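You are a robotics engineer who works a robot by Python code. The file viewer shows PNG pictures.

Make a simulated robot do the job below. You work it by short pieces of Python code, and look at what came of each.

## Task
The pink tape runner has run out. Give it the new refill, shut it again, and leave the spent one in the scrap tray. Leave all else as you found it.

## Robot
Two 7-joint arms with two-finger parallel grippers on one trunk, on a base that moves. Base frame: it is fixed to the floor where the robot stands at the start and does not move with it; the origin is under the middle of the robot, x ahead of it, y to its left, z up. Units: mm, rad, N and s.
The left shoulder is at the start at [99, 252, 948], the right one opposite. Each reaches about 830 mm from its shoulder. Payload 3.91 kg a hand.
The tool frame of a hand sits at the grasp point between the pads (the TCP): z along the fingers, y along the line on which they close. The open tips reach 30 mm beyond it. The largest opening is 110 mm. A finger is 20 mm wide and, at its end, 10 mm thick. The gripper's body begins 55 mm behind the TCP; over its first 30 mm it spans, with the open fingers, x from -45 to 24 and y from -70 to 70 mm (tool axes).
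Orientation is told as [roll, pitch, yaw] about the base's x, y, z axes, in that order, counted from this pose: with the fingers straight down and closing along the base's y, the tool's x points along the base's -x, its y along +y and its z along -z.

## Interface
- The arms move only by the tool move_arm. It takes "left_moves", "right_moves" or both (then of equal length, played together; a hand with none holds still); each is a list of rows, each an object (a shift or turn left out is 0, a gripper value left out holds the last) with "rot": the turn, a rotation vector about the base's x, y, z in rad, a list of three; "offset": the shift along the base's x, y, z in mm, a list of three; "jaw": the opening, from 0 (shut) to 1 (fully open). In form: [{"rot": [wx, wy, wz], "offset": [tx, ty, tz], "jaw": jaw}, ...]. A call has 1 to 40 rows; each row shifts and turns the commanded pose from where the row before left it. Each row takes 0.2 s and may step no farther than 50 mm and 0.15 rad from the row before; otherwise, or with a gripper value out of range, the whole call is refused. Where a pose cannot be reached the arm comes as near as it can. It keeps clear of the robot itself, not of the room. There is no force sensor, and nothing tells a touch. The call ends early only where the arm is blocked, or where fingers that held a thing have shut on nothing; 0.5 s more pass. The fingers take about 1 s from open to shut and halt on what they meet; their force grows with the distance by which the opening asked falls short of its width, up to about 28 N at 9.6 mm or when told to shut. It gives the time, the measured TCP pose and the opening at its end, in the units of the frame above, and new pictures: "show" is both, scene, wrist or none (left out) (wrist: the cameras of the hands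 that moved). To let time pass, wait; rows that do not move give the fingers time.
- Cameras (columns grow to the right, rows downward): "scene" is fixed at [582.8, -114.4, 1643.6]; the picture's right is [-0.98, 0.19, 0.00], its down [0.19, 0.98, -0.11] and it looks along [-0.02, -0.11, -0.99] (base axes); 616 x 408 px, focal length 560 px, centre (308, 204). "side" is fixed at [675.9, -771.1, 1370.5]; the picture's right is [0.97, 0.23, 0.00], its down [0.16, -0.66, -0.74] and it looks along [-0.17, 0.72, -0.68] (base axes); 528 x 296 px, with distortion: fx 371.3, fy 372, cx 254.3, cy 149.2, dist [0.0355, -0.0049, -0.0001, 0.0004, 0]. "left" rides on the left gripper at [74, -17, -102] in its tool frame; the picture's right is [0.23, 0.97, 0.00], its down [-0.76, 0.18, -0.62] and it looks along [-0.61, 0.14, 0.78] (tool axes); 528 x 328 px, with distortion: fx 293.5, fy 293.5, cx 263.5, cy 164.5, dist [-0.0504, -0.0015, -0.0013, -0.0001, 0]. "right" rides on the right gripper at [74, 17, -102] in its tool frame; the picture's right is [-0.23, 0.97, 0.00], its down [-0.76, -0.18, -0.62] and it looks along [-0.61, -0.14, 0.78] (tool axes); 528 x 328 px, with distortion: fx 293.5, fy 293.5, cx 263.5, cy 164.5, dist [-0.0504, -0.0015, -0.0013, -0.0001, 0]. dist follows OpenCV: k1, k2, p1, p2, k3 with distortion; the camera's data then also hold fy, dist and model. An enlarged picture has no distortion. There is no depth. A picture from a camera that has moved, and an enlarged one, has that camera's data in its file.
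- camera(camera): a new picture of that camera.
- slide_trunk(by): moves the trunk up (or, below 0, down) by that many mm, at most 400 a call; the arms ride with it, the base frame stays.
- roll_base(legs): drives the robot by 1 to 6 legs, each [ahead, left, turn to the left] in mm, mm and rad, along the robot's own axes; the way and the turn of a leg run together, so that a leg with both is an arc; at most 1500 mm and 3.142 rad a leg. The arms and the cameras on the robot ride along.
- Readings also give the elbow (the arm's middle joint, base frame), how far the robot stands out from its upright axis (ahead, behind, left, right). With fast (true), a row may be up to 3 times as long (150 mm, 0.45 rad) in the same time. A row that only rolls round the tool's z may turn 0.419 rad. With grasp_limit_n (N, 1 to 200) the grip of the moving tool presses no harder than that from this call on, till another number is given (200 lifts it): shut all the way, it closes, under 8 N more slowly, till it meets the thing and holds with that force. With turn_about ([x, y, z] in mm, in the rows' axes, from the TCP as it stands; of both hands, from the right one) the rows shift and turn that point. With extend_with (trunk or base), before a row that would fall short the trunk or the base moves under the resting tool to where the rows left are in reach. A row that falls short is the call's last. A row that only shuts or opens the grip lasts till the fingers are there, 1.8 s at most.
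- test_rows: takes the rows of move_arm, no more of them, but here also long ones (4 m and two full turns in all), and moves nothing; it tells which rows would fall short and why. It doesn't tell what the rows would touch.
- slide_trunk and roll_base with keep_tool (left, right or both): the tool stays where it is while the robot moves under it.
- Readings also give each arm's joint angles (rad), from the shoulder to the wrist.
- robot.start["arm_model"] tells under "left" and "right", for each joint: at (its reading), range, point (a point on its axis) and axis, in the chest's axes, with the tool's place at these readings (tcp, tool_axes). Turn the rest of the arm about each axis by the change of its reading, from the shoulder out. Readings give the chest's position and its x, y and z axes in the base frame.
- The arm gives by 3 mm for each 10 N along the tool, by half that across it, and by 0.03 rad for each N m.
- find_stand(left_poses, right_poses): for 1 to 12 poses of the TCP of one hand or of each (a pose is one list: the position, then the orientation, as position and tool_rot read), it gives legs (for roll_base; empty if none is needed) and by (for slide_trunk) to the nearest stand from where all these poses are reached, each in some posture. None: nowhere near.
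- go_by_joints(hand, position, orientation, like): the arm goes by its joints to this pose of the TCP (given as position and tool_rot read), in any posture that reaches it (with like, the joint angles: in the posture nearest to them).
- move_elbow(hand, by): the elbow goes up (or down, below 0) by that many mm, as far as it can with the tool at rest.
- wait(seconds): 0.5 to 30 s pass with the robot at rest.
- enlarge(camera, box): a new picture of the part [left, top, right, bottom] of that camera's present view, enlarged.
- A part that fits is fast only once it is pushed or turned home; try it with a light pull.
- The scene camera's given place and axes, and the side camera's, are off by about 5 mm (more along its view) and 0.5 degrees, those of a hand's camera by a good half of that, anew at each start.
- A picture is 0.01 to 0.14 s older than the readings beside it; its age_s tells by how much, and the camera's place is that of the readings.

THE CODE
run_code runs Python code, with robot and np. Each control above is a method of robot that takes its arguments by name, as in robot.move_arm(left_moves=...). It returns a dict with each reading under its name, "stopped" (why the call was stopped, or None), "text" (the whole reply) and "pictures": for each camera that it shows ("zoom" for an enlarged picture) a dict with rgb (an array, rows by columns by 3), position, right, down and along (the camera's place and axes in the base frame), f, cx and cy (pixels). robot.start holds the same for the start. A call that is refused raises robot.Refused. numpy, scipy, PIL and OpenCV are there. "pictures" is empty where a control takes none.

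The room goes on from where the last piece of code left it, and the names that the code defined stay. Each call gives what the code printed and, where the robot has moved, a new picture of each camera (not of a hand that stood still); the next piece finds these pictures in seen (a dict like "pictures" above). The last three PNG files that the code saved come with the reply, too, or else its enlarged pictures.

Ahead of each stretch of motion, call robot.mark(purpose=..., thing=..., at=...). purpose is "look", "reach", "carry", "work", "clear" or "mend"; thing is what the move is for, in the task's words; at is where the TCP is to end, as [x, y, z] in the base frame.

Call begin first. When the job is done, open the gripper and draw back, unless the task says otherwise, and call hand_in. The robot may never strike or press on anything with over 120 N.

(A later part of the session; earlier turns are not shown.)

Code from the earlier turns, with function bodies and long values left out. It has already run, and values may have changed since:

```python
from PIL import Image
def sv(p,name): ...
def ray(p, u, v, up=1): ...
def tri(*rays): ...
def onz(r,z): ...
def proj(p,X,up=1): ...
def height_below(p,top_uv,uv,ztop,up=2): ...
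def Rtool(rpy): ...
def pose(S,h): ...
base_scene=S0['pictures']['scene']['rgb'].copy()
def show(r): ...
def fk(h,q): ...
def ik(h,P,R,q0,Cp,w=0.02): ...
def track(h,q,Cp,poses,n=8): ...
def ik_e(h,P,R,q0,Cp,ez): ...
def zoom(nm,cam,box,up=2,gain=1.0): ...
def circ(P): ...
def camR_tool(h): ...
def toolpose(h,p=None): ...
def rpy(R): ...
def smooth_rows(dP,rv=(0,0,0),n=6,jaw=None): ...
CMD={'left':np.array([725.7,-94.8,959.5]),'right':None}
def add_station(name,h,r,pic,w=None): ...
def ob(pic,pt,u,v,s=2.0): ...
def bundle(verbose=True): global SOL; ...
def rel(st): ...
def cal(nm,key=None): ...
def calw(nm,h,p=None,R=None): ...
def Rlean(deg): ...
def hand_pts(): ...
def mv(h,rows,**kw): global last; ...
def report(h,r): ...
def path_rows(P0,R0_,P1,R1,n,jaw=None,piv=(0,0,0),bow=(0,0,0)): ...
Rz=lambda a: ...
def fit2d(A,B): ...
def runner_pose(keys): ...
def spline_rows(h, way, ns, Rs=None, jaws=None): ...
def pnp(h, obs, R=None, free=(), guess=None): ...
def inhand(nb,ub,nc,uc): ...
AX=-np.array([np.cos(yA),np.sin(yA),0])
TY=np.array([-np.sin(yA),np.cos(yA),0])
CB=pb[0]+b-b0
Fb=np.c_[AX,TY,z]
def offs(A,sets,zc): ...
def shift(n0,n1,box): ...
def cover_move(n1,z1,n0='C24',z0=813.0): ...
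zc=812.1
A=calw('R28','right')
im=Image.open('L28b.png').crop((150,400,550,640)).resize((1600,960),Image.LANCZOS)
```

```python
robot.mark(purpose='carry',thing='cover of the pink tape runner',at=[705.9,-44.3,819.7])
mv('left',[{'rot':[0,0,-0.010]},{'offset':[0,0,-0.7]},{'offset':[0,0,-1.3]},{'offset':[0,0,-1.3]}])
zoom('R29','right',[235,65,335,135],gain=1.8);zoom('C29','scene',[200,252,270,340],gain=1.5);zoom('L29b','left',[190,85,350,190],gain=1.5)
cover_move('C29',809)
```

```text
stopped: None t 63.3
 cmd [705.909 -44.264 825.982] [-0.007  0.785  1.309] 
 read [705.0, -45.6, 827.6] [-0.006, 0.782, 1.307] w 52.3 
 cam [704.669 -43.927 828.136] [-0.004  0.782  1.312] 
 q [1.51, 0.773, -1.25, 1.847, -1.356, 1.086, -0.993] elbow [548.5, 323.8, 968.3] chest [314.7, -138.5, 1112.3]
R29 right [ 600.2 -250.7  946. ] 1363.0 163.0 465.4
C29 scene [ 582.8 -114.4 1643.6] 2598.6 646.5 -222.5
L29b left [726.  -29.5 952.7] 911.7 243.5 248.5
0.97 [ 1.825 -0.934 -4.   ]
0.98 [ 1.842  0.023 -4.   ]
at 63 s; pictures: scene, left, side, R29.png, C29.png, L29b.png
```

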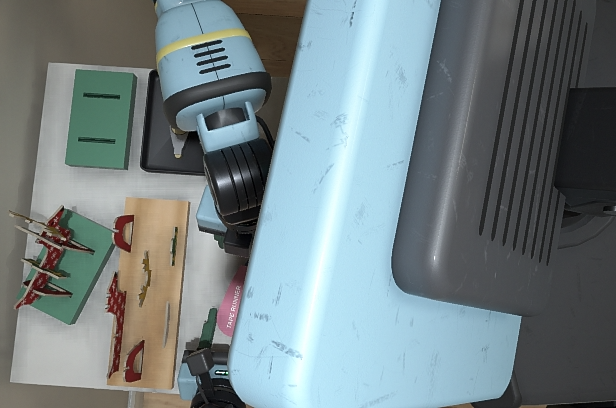

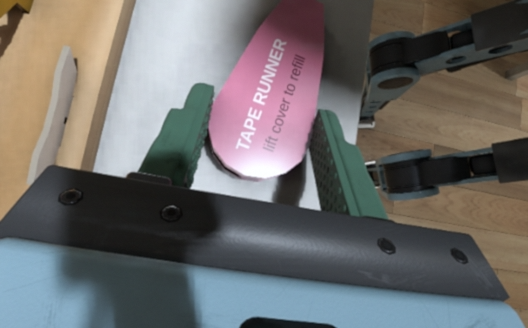

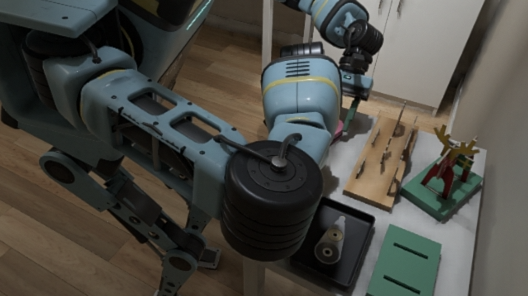

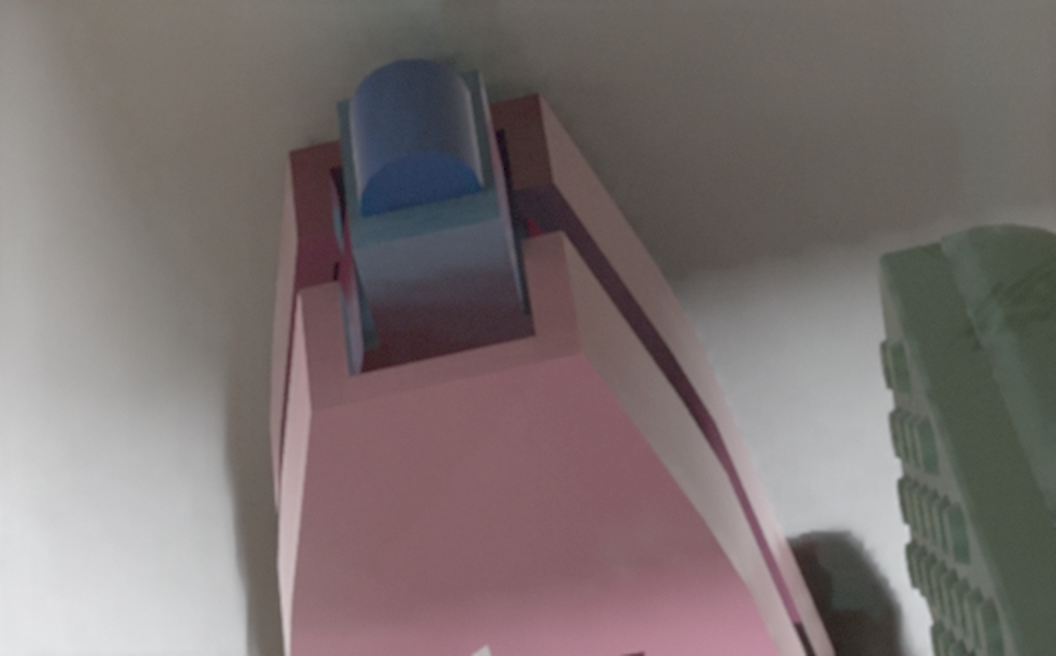

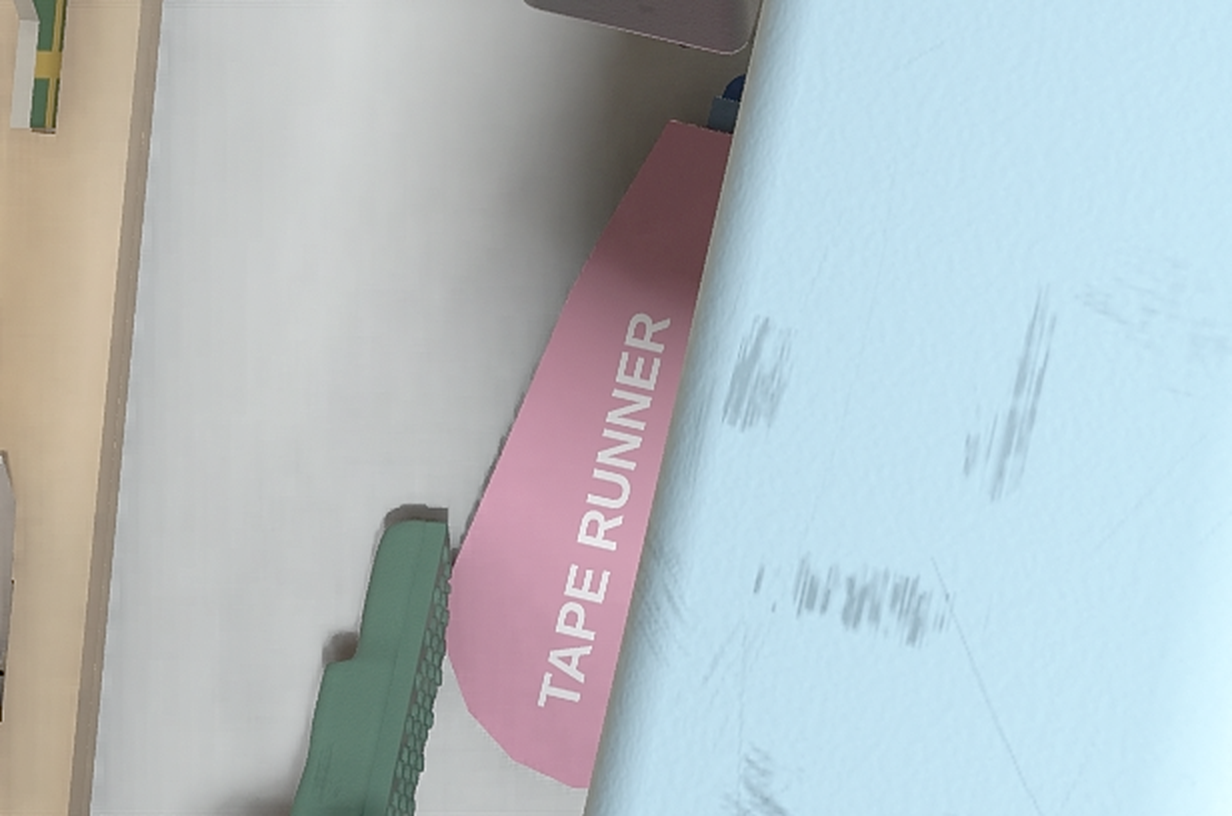

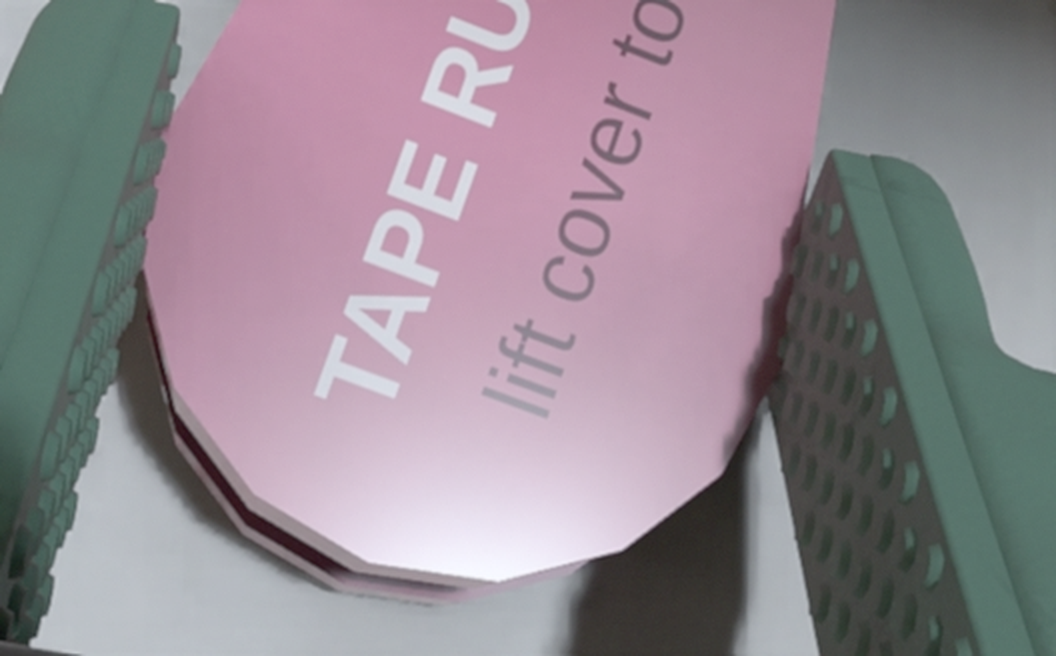

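```python
mv('left',smooth_rows(-0.5*AX+np.array([0,0,-6.3]),n=4))
zoom('R30','right',[235,65,335,135],gain=1.8);zoom('C30','scene',[200,252,270,340],gain=1.5);zoom('L30b','left',[190,85,350,190],gain=1.5)
cover_move('C30',803)
```

```text
stopped: None t 64.4
 cmd [706.116 -43.809 819.682] [-0.007  0.785  1.309] 
 read [706.9, -43.8, 819.9] [-0.007, 0.787, 1.308] w 52.3 
 cam [705.59  -43.293 820.853] [-0.006  0.789  1.309] 
 q [1.497, 0.773, -1.25, 1.833, -1.353, 1.08, -1.016] elbow [546.8, 326.0, 967.0] chest [314.6, -138.5, 1112.3]
R30 right [ 600.1 -250.7  946. ] 1363.0 163.0 465.4
C30 scene [ 582.8 -114.4 1643.6] 2598.6 646.5 -222.5
L30b left [727.  -28.  945.3] 911.7 243.5 248.5
0.97 [ -0.267  -1.029 -10.   ]
0.96 [ -0.241  -0.149 -10.   ]
at 64 s; pictures: scene, left, side, R30.png, C30.png, L30b.png
```

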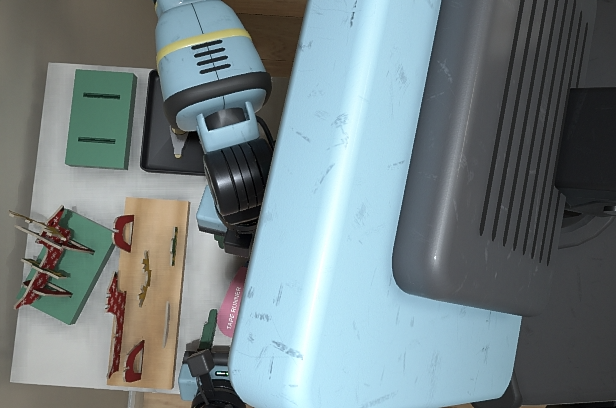

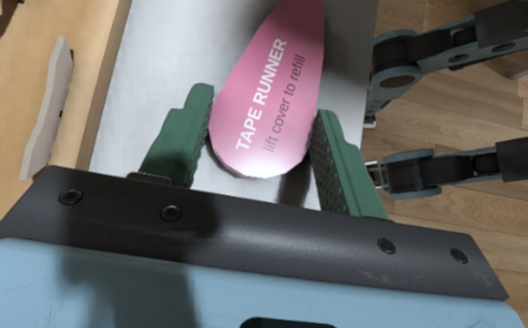

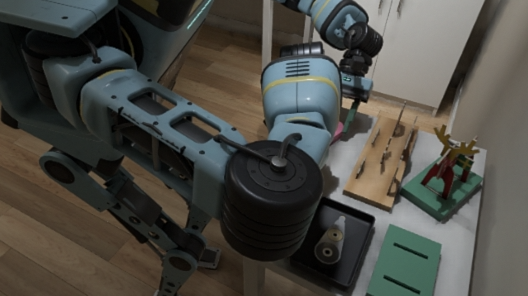

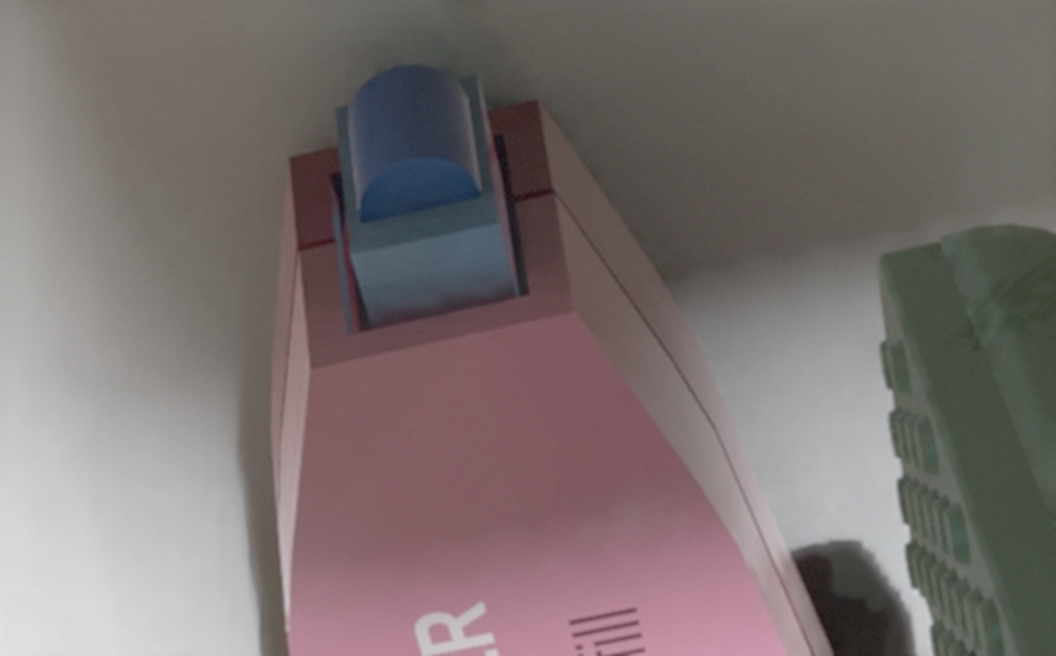

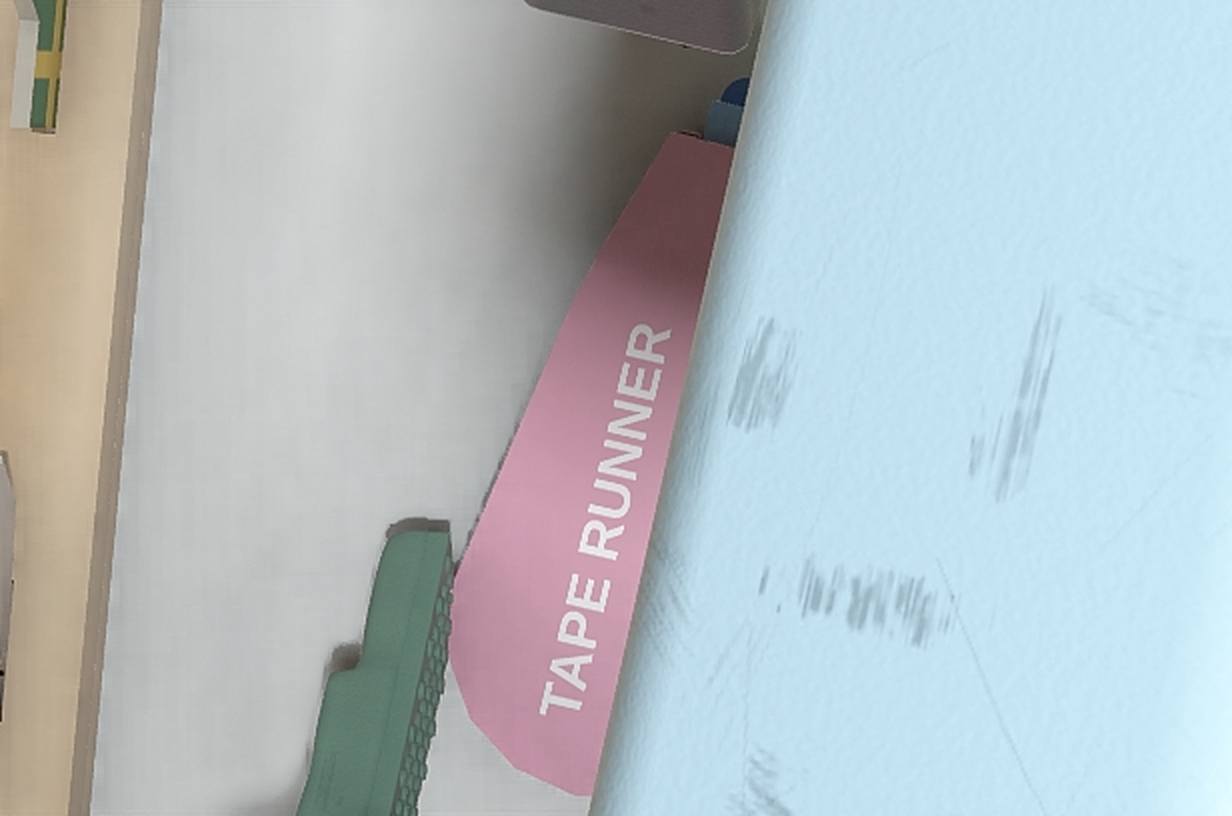

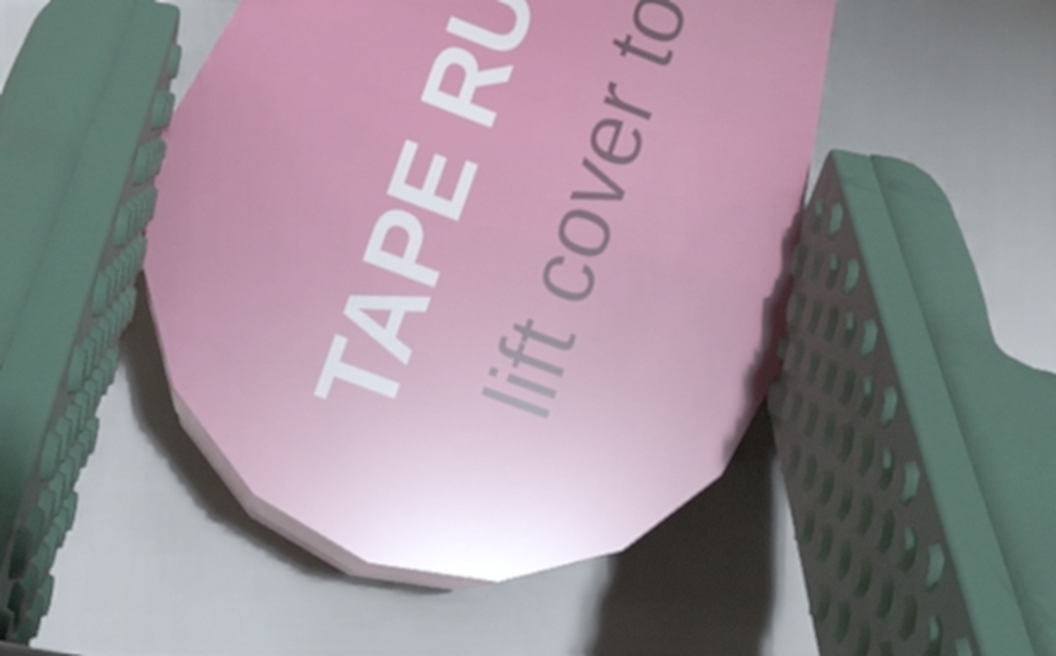

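```python
rvp=-0.014*(Rz(1.309)@[0,1,0]);dpress=0.5*AX+np.array([0,0,-3.8])
robot.mark(purpose='work',thing='cover of the pink tape runner',at=(CMD['left']+dpress).tolist())
mv('left',smooth_rows(dpress,rvp,n=3))
zoom('R31','right',[235,65,335,135],gain=1.8);zoom('R31b','right',[225,65,345,175],gain=1.8);zoom('L31b','left',[190,85,350,190],gain=1.5);
```

```text
stopped: None t 65.1
 cmd [705.909 -44.264 815.882] [-0.007  0.771  1.309] 
 read [706.8, -43.9, 819.4] [-0.007, 0.785, 1.309] w 52.6 
 cam [705.348 -42.319 820.491] [-0.003  0.784  1.313] 
 q [1.497, 0.771, -1.251, 1.831, -1.356, 1.08, -1.014] elbow [547.4, 326.9, 967.9] chest [314.4, -138.5, 1112.4]
R31 right [ 599.9 -250.7  946. ] 1363.0 163.0 465.4
R31b right [ 599.9 -250.7  946. ] 869.3 199.5 297.0
L31b left [726.8 -27.6 945. ] 911.7 243.5 248.5
at 65 s; pictures: scene, side, R31.png, R31b.png, L31b.png
```

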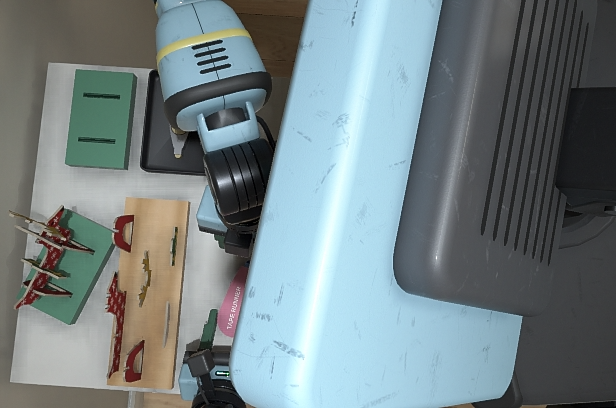

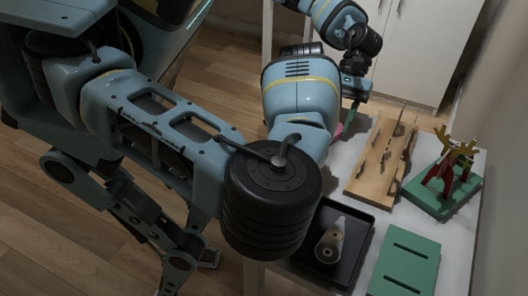

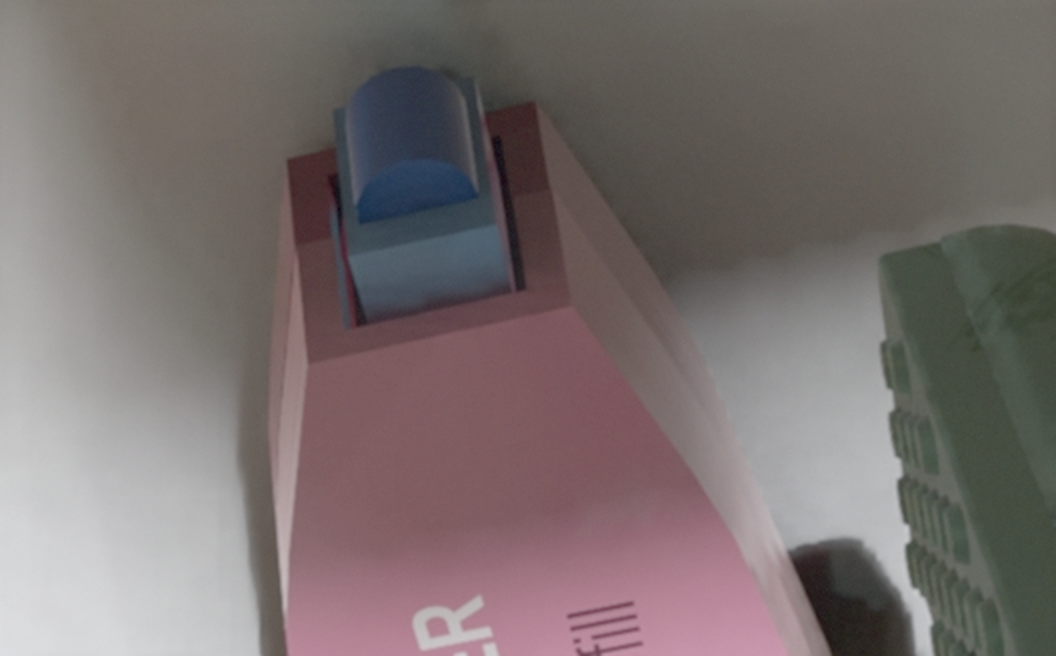

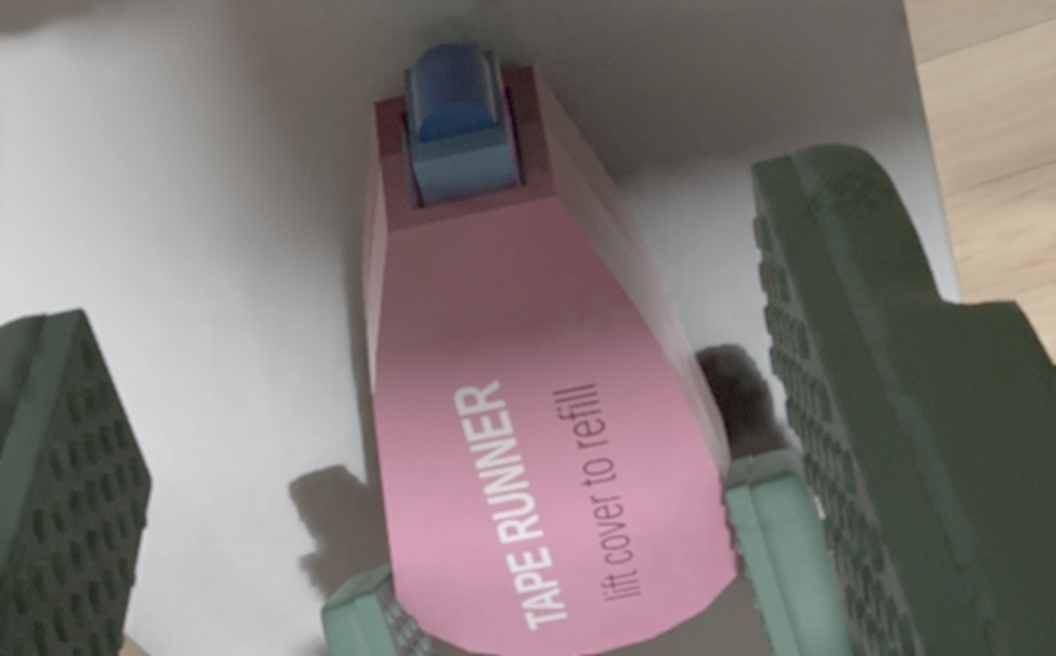

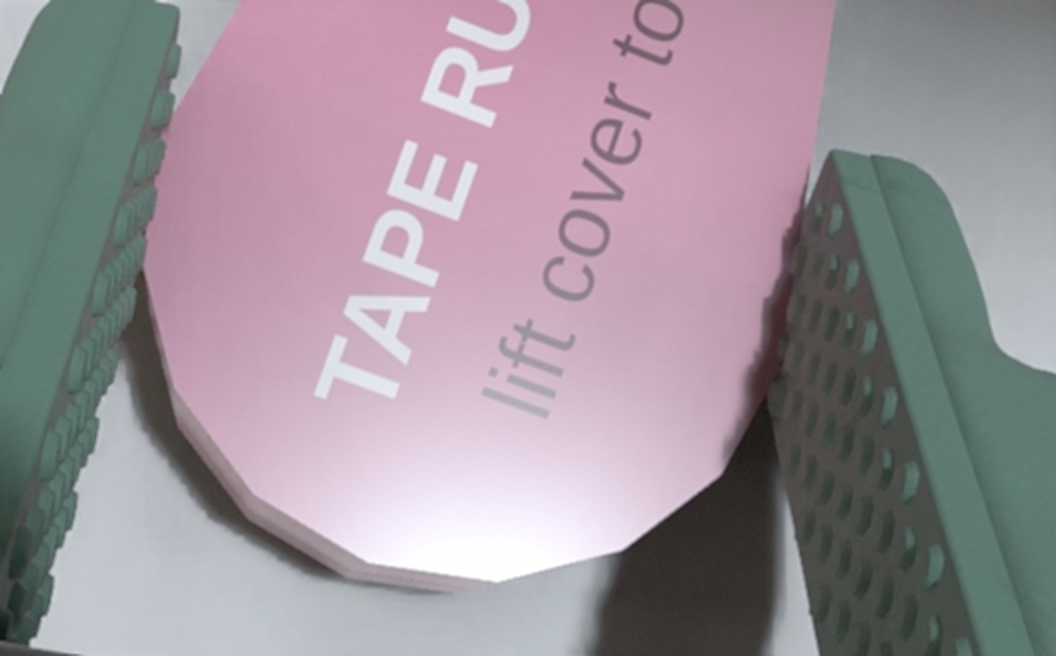

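```python
robot.mark(purpose='work',thing='cover of the pink tape runner',at=(CMD['left']+[0,0,9]).tolist())
mv('left',smooth_rows([0,0,9.0],-rvp,n=3))
zoom('R32','right',[235,65,335,135],gain=1.8);zoom('R32b','right',[225,65,345,175],gain=1.8);zoom('L32b','left',[190,85,350,190],gain=1.5);
```

```text
stopped: None t 66.1
 cmd [705.909 -44.264 824.882] [-0.007  0.785  1.309] 
 read [704.8, -46.5, 824.9] [-0.004, 0.779, 1.311] w 52.4 
 cam [704.494 -44.609 824.359] [0.    0.781 1.316] 
 q [1.506, 0.773, -1.25, 1.847, -1.36, 1.086, -0.991] elbow [548.7, 324.3, 968.4] chest [314.8, -138.6, 1112.3]
R32 right [ 600.2 -250.8  946. ] 1363.0 163.0 465.4
R32b right [ 600.2 -250.8  946. ] 869.3 199.5 297.0
L32b left [726.1 -30.4 948.9] 911.7 243.5 248.5
at 66 s; pictures: scene, left, side, R32.png, R32b.png, L32b.png
```

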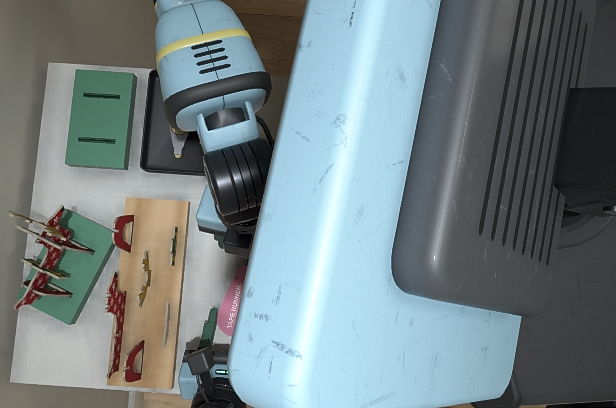

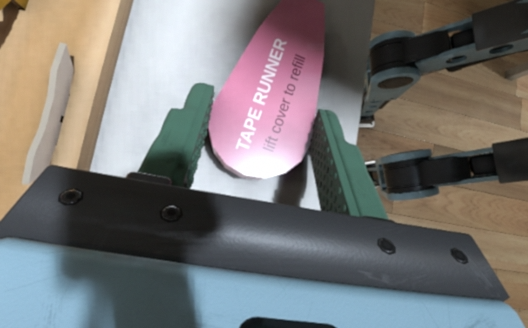

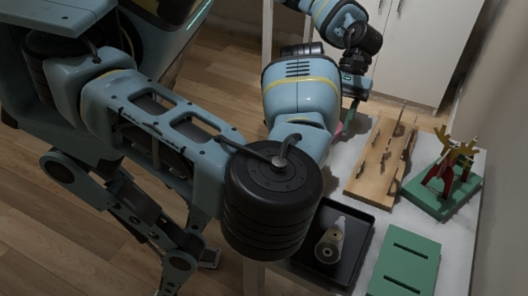

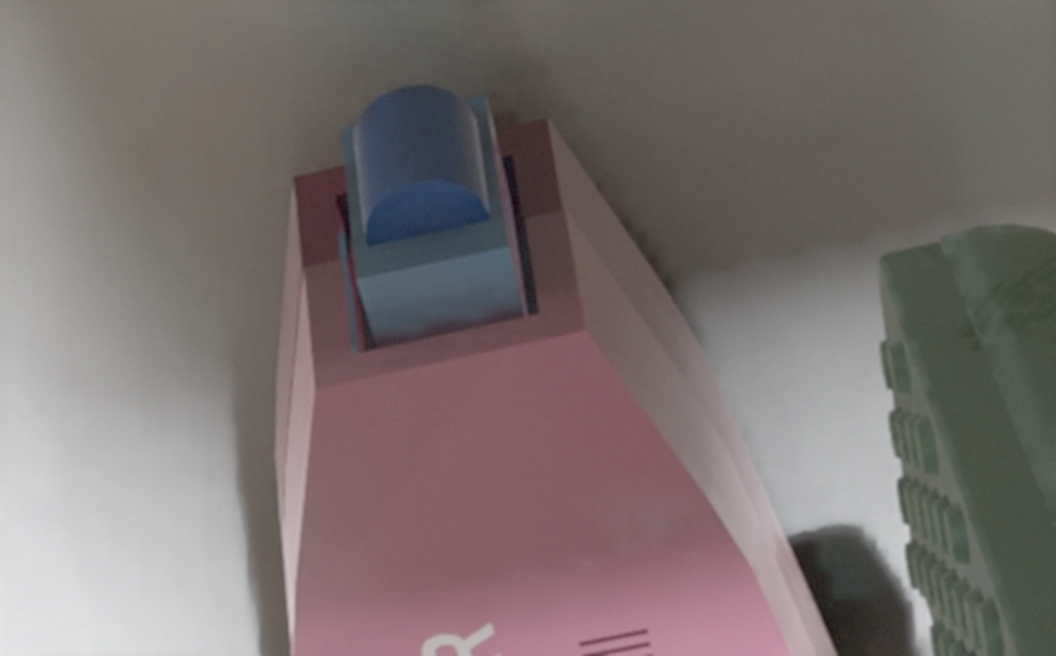

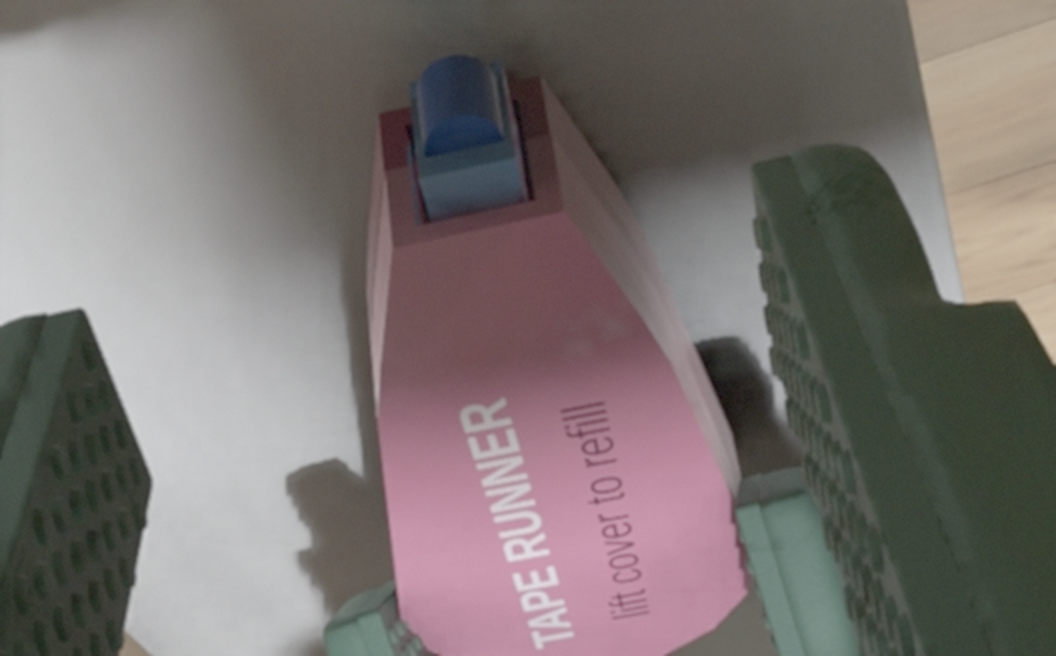

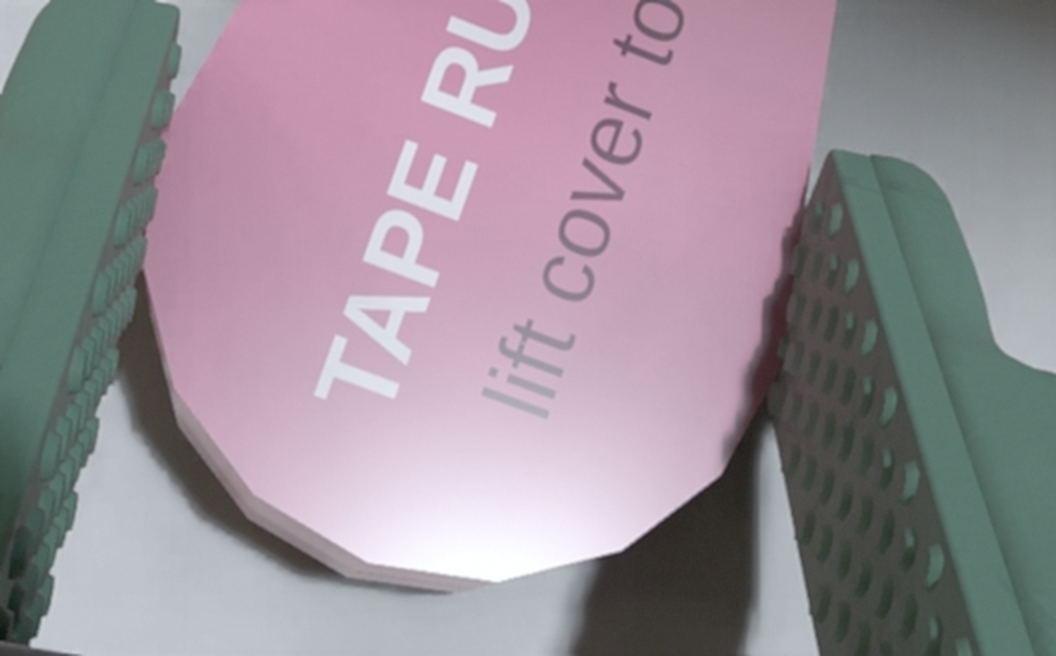

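```python
robot.mark(purpose='carry',thing='pink tape runner',at=(CMD['left']+[0,0,-5.4]).tolist())
mv('left',smooth_rows([0,0,-5.4],n=3))
LE=CMD['left']+[-45,130,130];RE=np.array([590,-340,970.])
lr=[{'jaw':0.66}]+spline_rows('left',[CMD['left']+[5,25,42],LE],[3,6],jaws=[0.66,1.0])
rr_=[{'offset':[0,0,0]}]+spline_rows('right',[RE],[9],jaws=[1.0])
print(robot.test_rows(left_moves=lr,right_moves=rr_)['text'])
```

```text
stopped: None t 67.2
 cmd [705.909 -44.264 819.482] [-0.007  0.785  1.309] 
 read [706.2, -44.3, 820.2] [-0.004, 0.781, 1.311] w 52.4 
 cam [704.681 -43.897 819.7  ] [0.001 0.782 1.316] 
 q [1.497, 0.77, -1.25, 1.834, -1.361, 1.082, -1.004] elbow [547.3, 327.0, 967.1] chest [314.8, -138.5, 1112.3]
max step 32.840950279738955 0.0
max step 35.0993462745947 0.0
right hand would fall short: row 8, 9 (row 8: joint 4 at its end (1 is at the shoulder); short by 30.0 mm and 0.0 rad; the last pose is in reach with the trunk moved by -100.0 mm; with extend_with the robot looks for a place from which the rows are in reach)
at 67 s; pictures: scene, left, side
```

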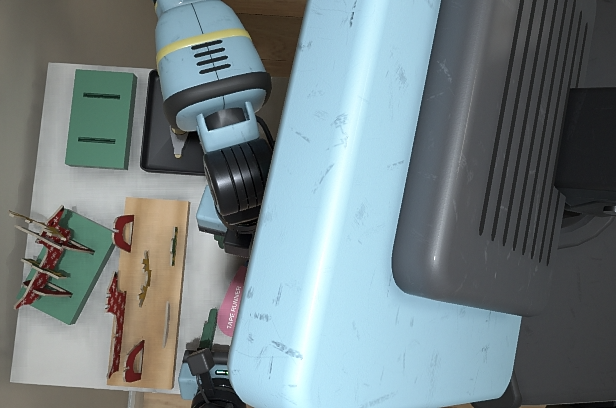

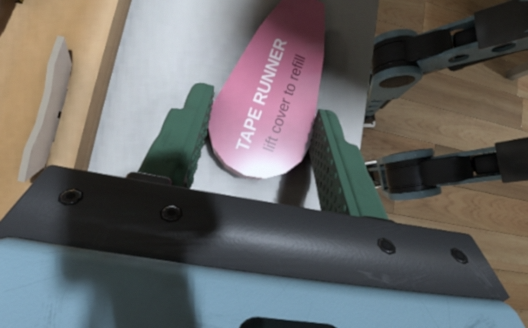

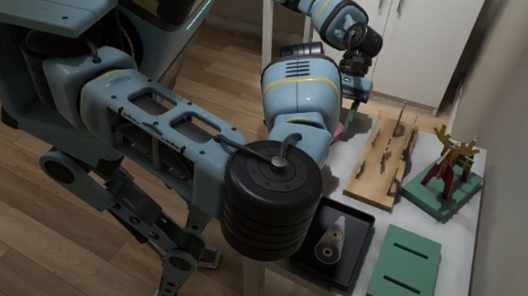

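```python
RE=np.array([630,-250,975.])
rr_=[{'offset':[0,0,0]}]+spline_rows('right',[RE],[9],jaws=[1.0])
t=robot.test_rows(left_moves=lr,right_moves=rr_)['text'];print(t)
if t.startswith('every row'):
    robot.mark(purpose='clear',thing='pink tape runner',at=LE.tolist())
    r=robot.move_arm(left_moves=lr,right_moves=rr_);last=r;print(r['text'])
    zoom('R33','right',[250,50,340,150],gain=1.7);zoom('L33','left',[170,0,370,120],gain=1.4)
    now=robot.camera(camera='scene')['pictures']['scene']['rgb']
    Image.fromarray(np.hstack([base_scene[50:,:310],now[50:,:310]])).resize((1240,716),Image.LANCZOS).save('before_after.png')
```

```text
max step 22.614236219833106 0.0
every row is in reach
time_s: 69.9
left_position: [660.6, 86.5, 950.4]
left_tool_rot: [-0.007, 0.782, 1.311]
left_width: 110.1
left_joint angles: [1.59, 1.201, -1.054, 2.068, -1.025, 1.288, -1.079]
left_elbow: [459.7, 414.7, 1047.1]
right_position: [630.6, -250.7, 975.1]
right_tool_rot: [-0.001, -0.332, 1.15]
right_width: 109.8
right_joint angles: [2.157, 0.827, -1.461, 2.402, -1.56, 1.344, -2.688]
right_elbow: [582.9, -613.9, 1128.2]
left joints allow a turn about the tool's z of: [1.92, -4.189]
right joints allow a turn about the tool's z of: [5.585, -0.175]
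trunk travel left (down, up): [-367.0, 148.0]
robot x, y, heading: [262.4, -137.8, 0.009]
stands out: [493.0, 301.0, 628.0, 543.0]
chest position: [312.9, -140.7, 1115.3]
chest axes: [[0.8717, 0.0076, -0.49], [-0.0088, 1.0, 0.0], [0.49, 0.0043, 0.8717]]
R33 right [ 572.9 -336.6 1049. ] 953.4 160.4 375.4
L33 left [ 680.6  101.1 1073.6] 758.3 246.4 438.7
at 70 s; pictures: scene, right, left, side, R33.png, L33.png, before_after.png
```

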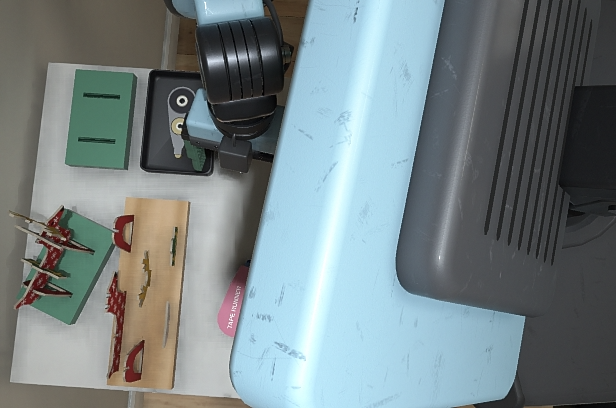

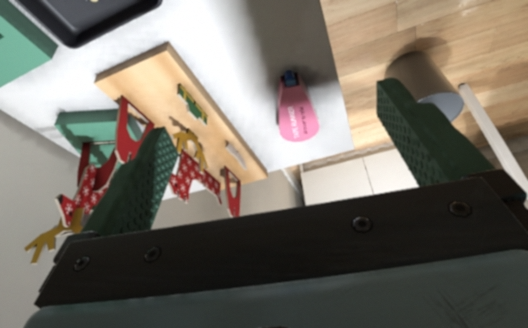

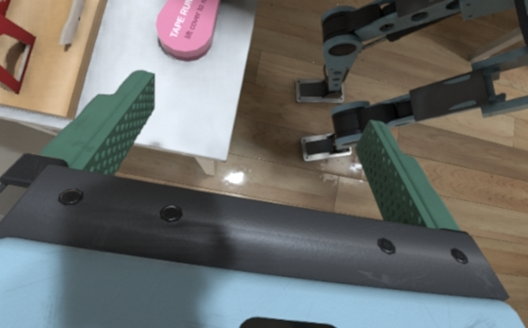

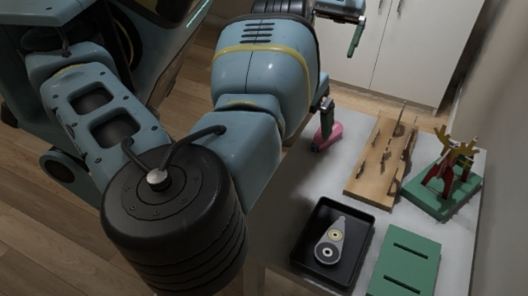

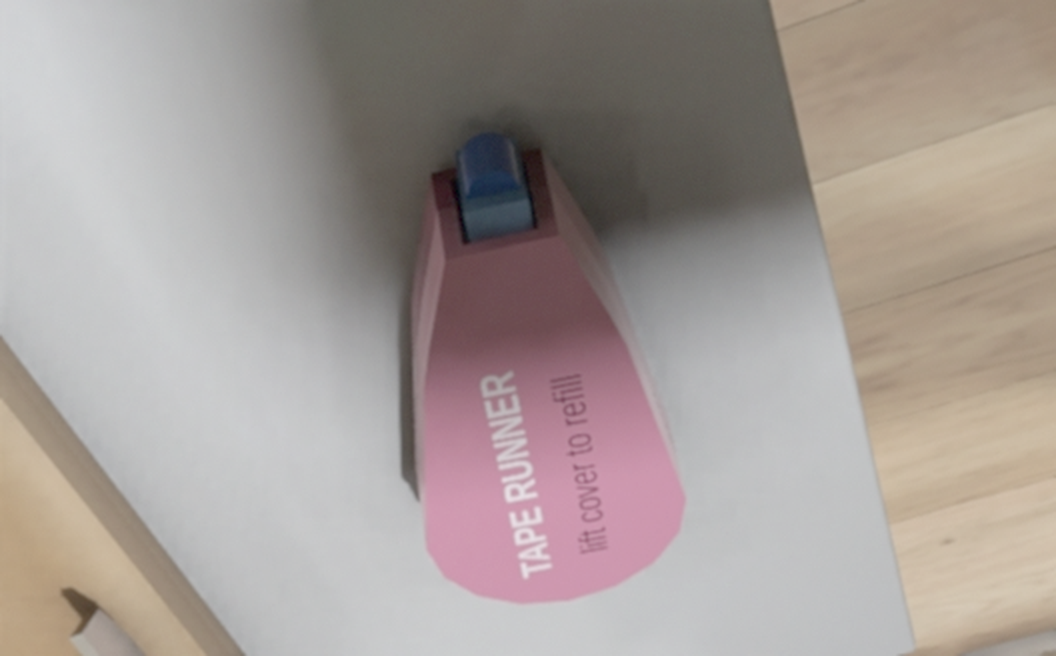

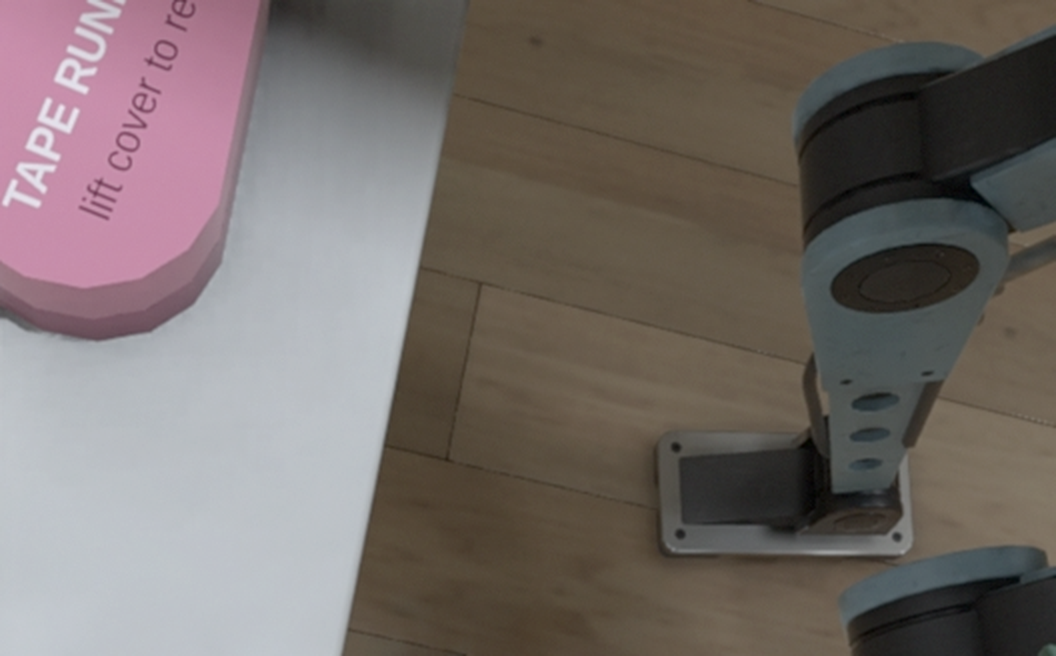

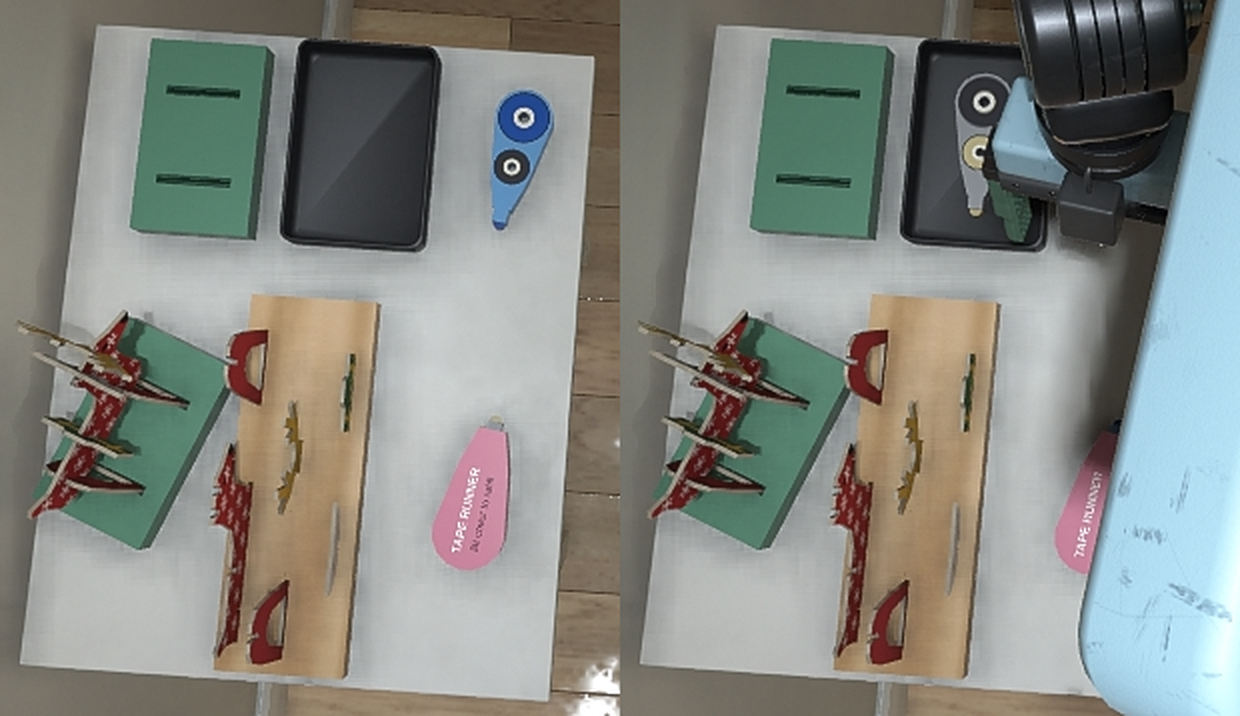

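Request:
hand_in()

```text
Handed in.
```

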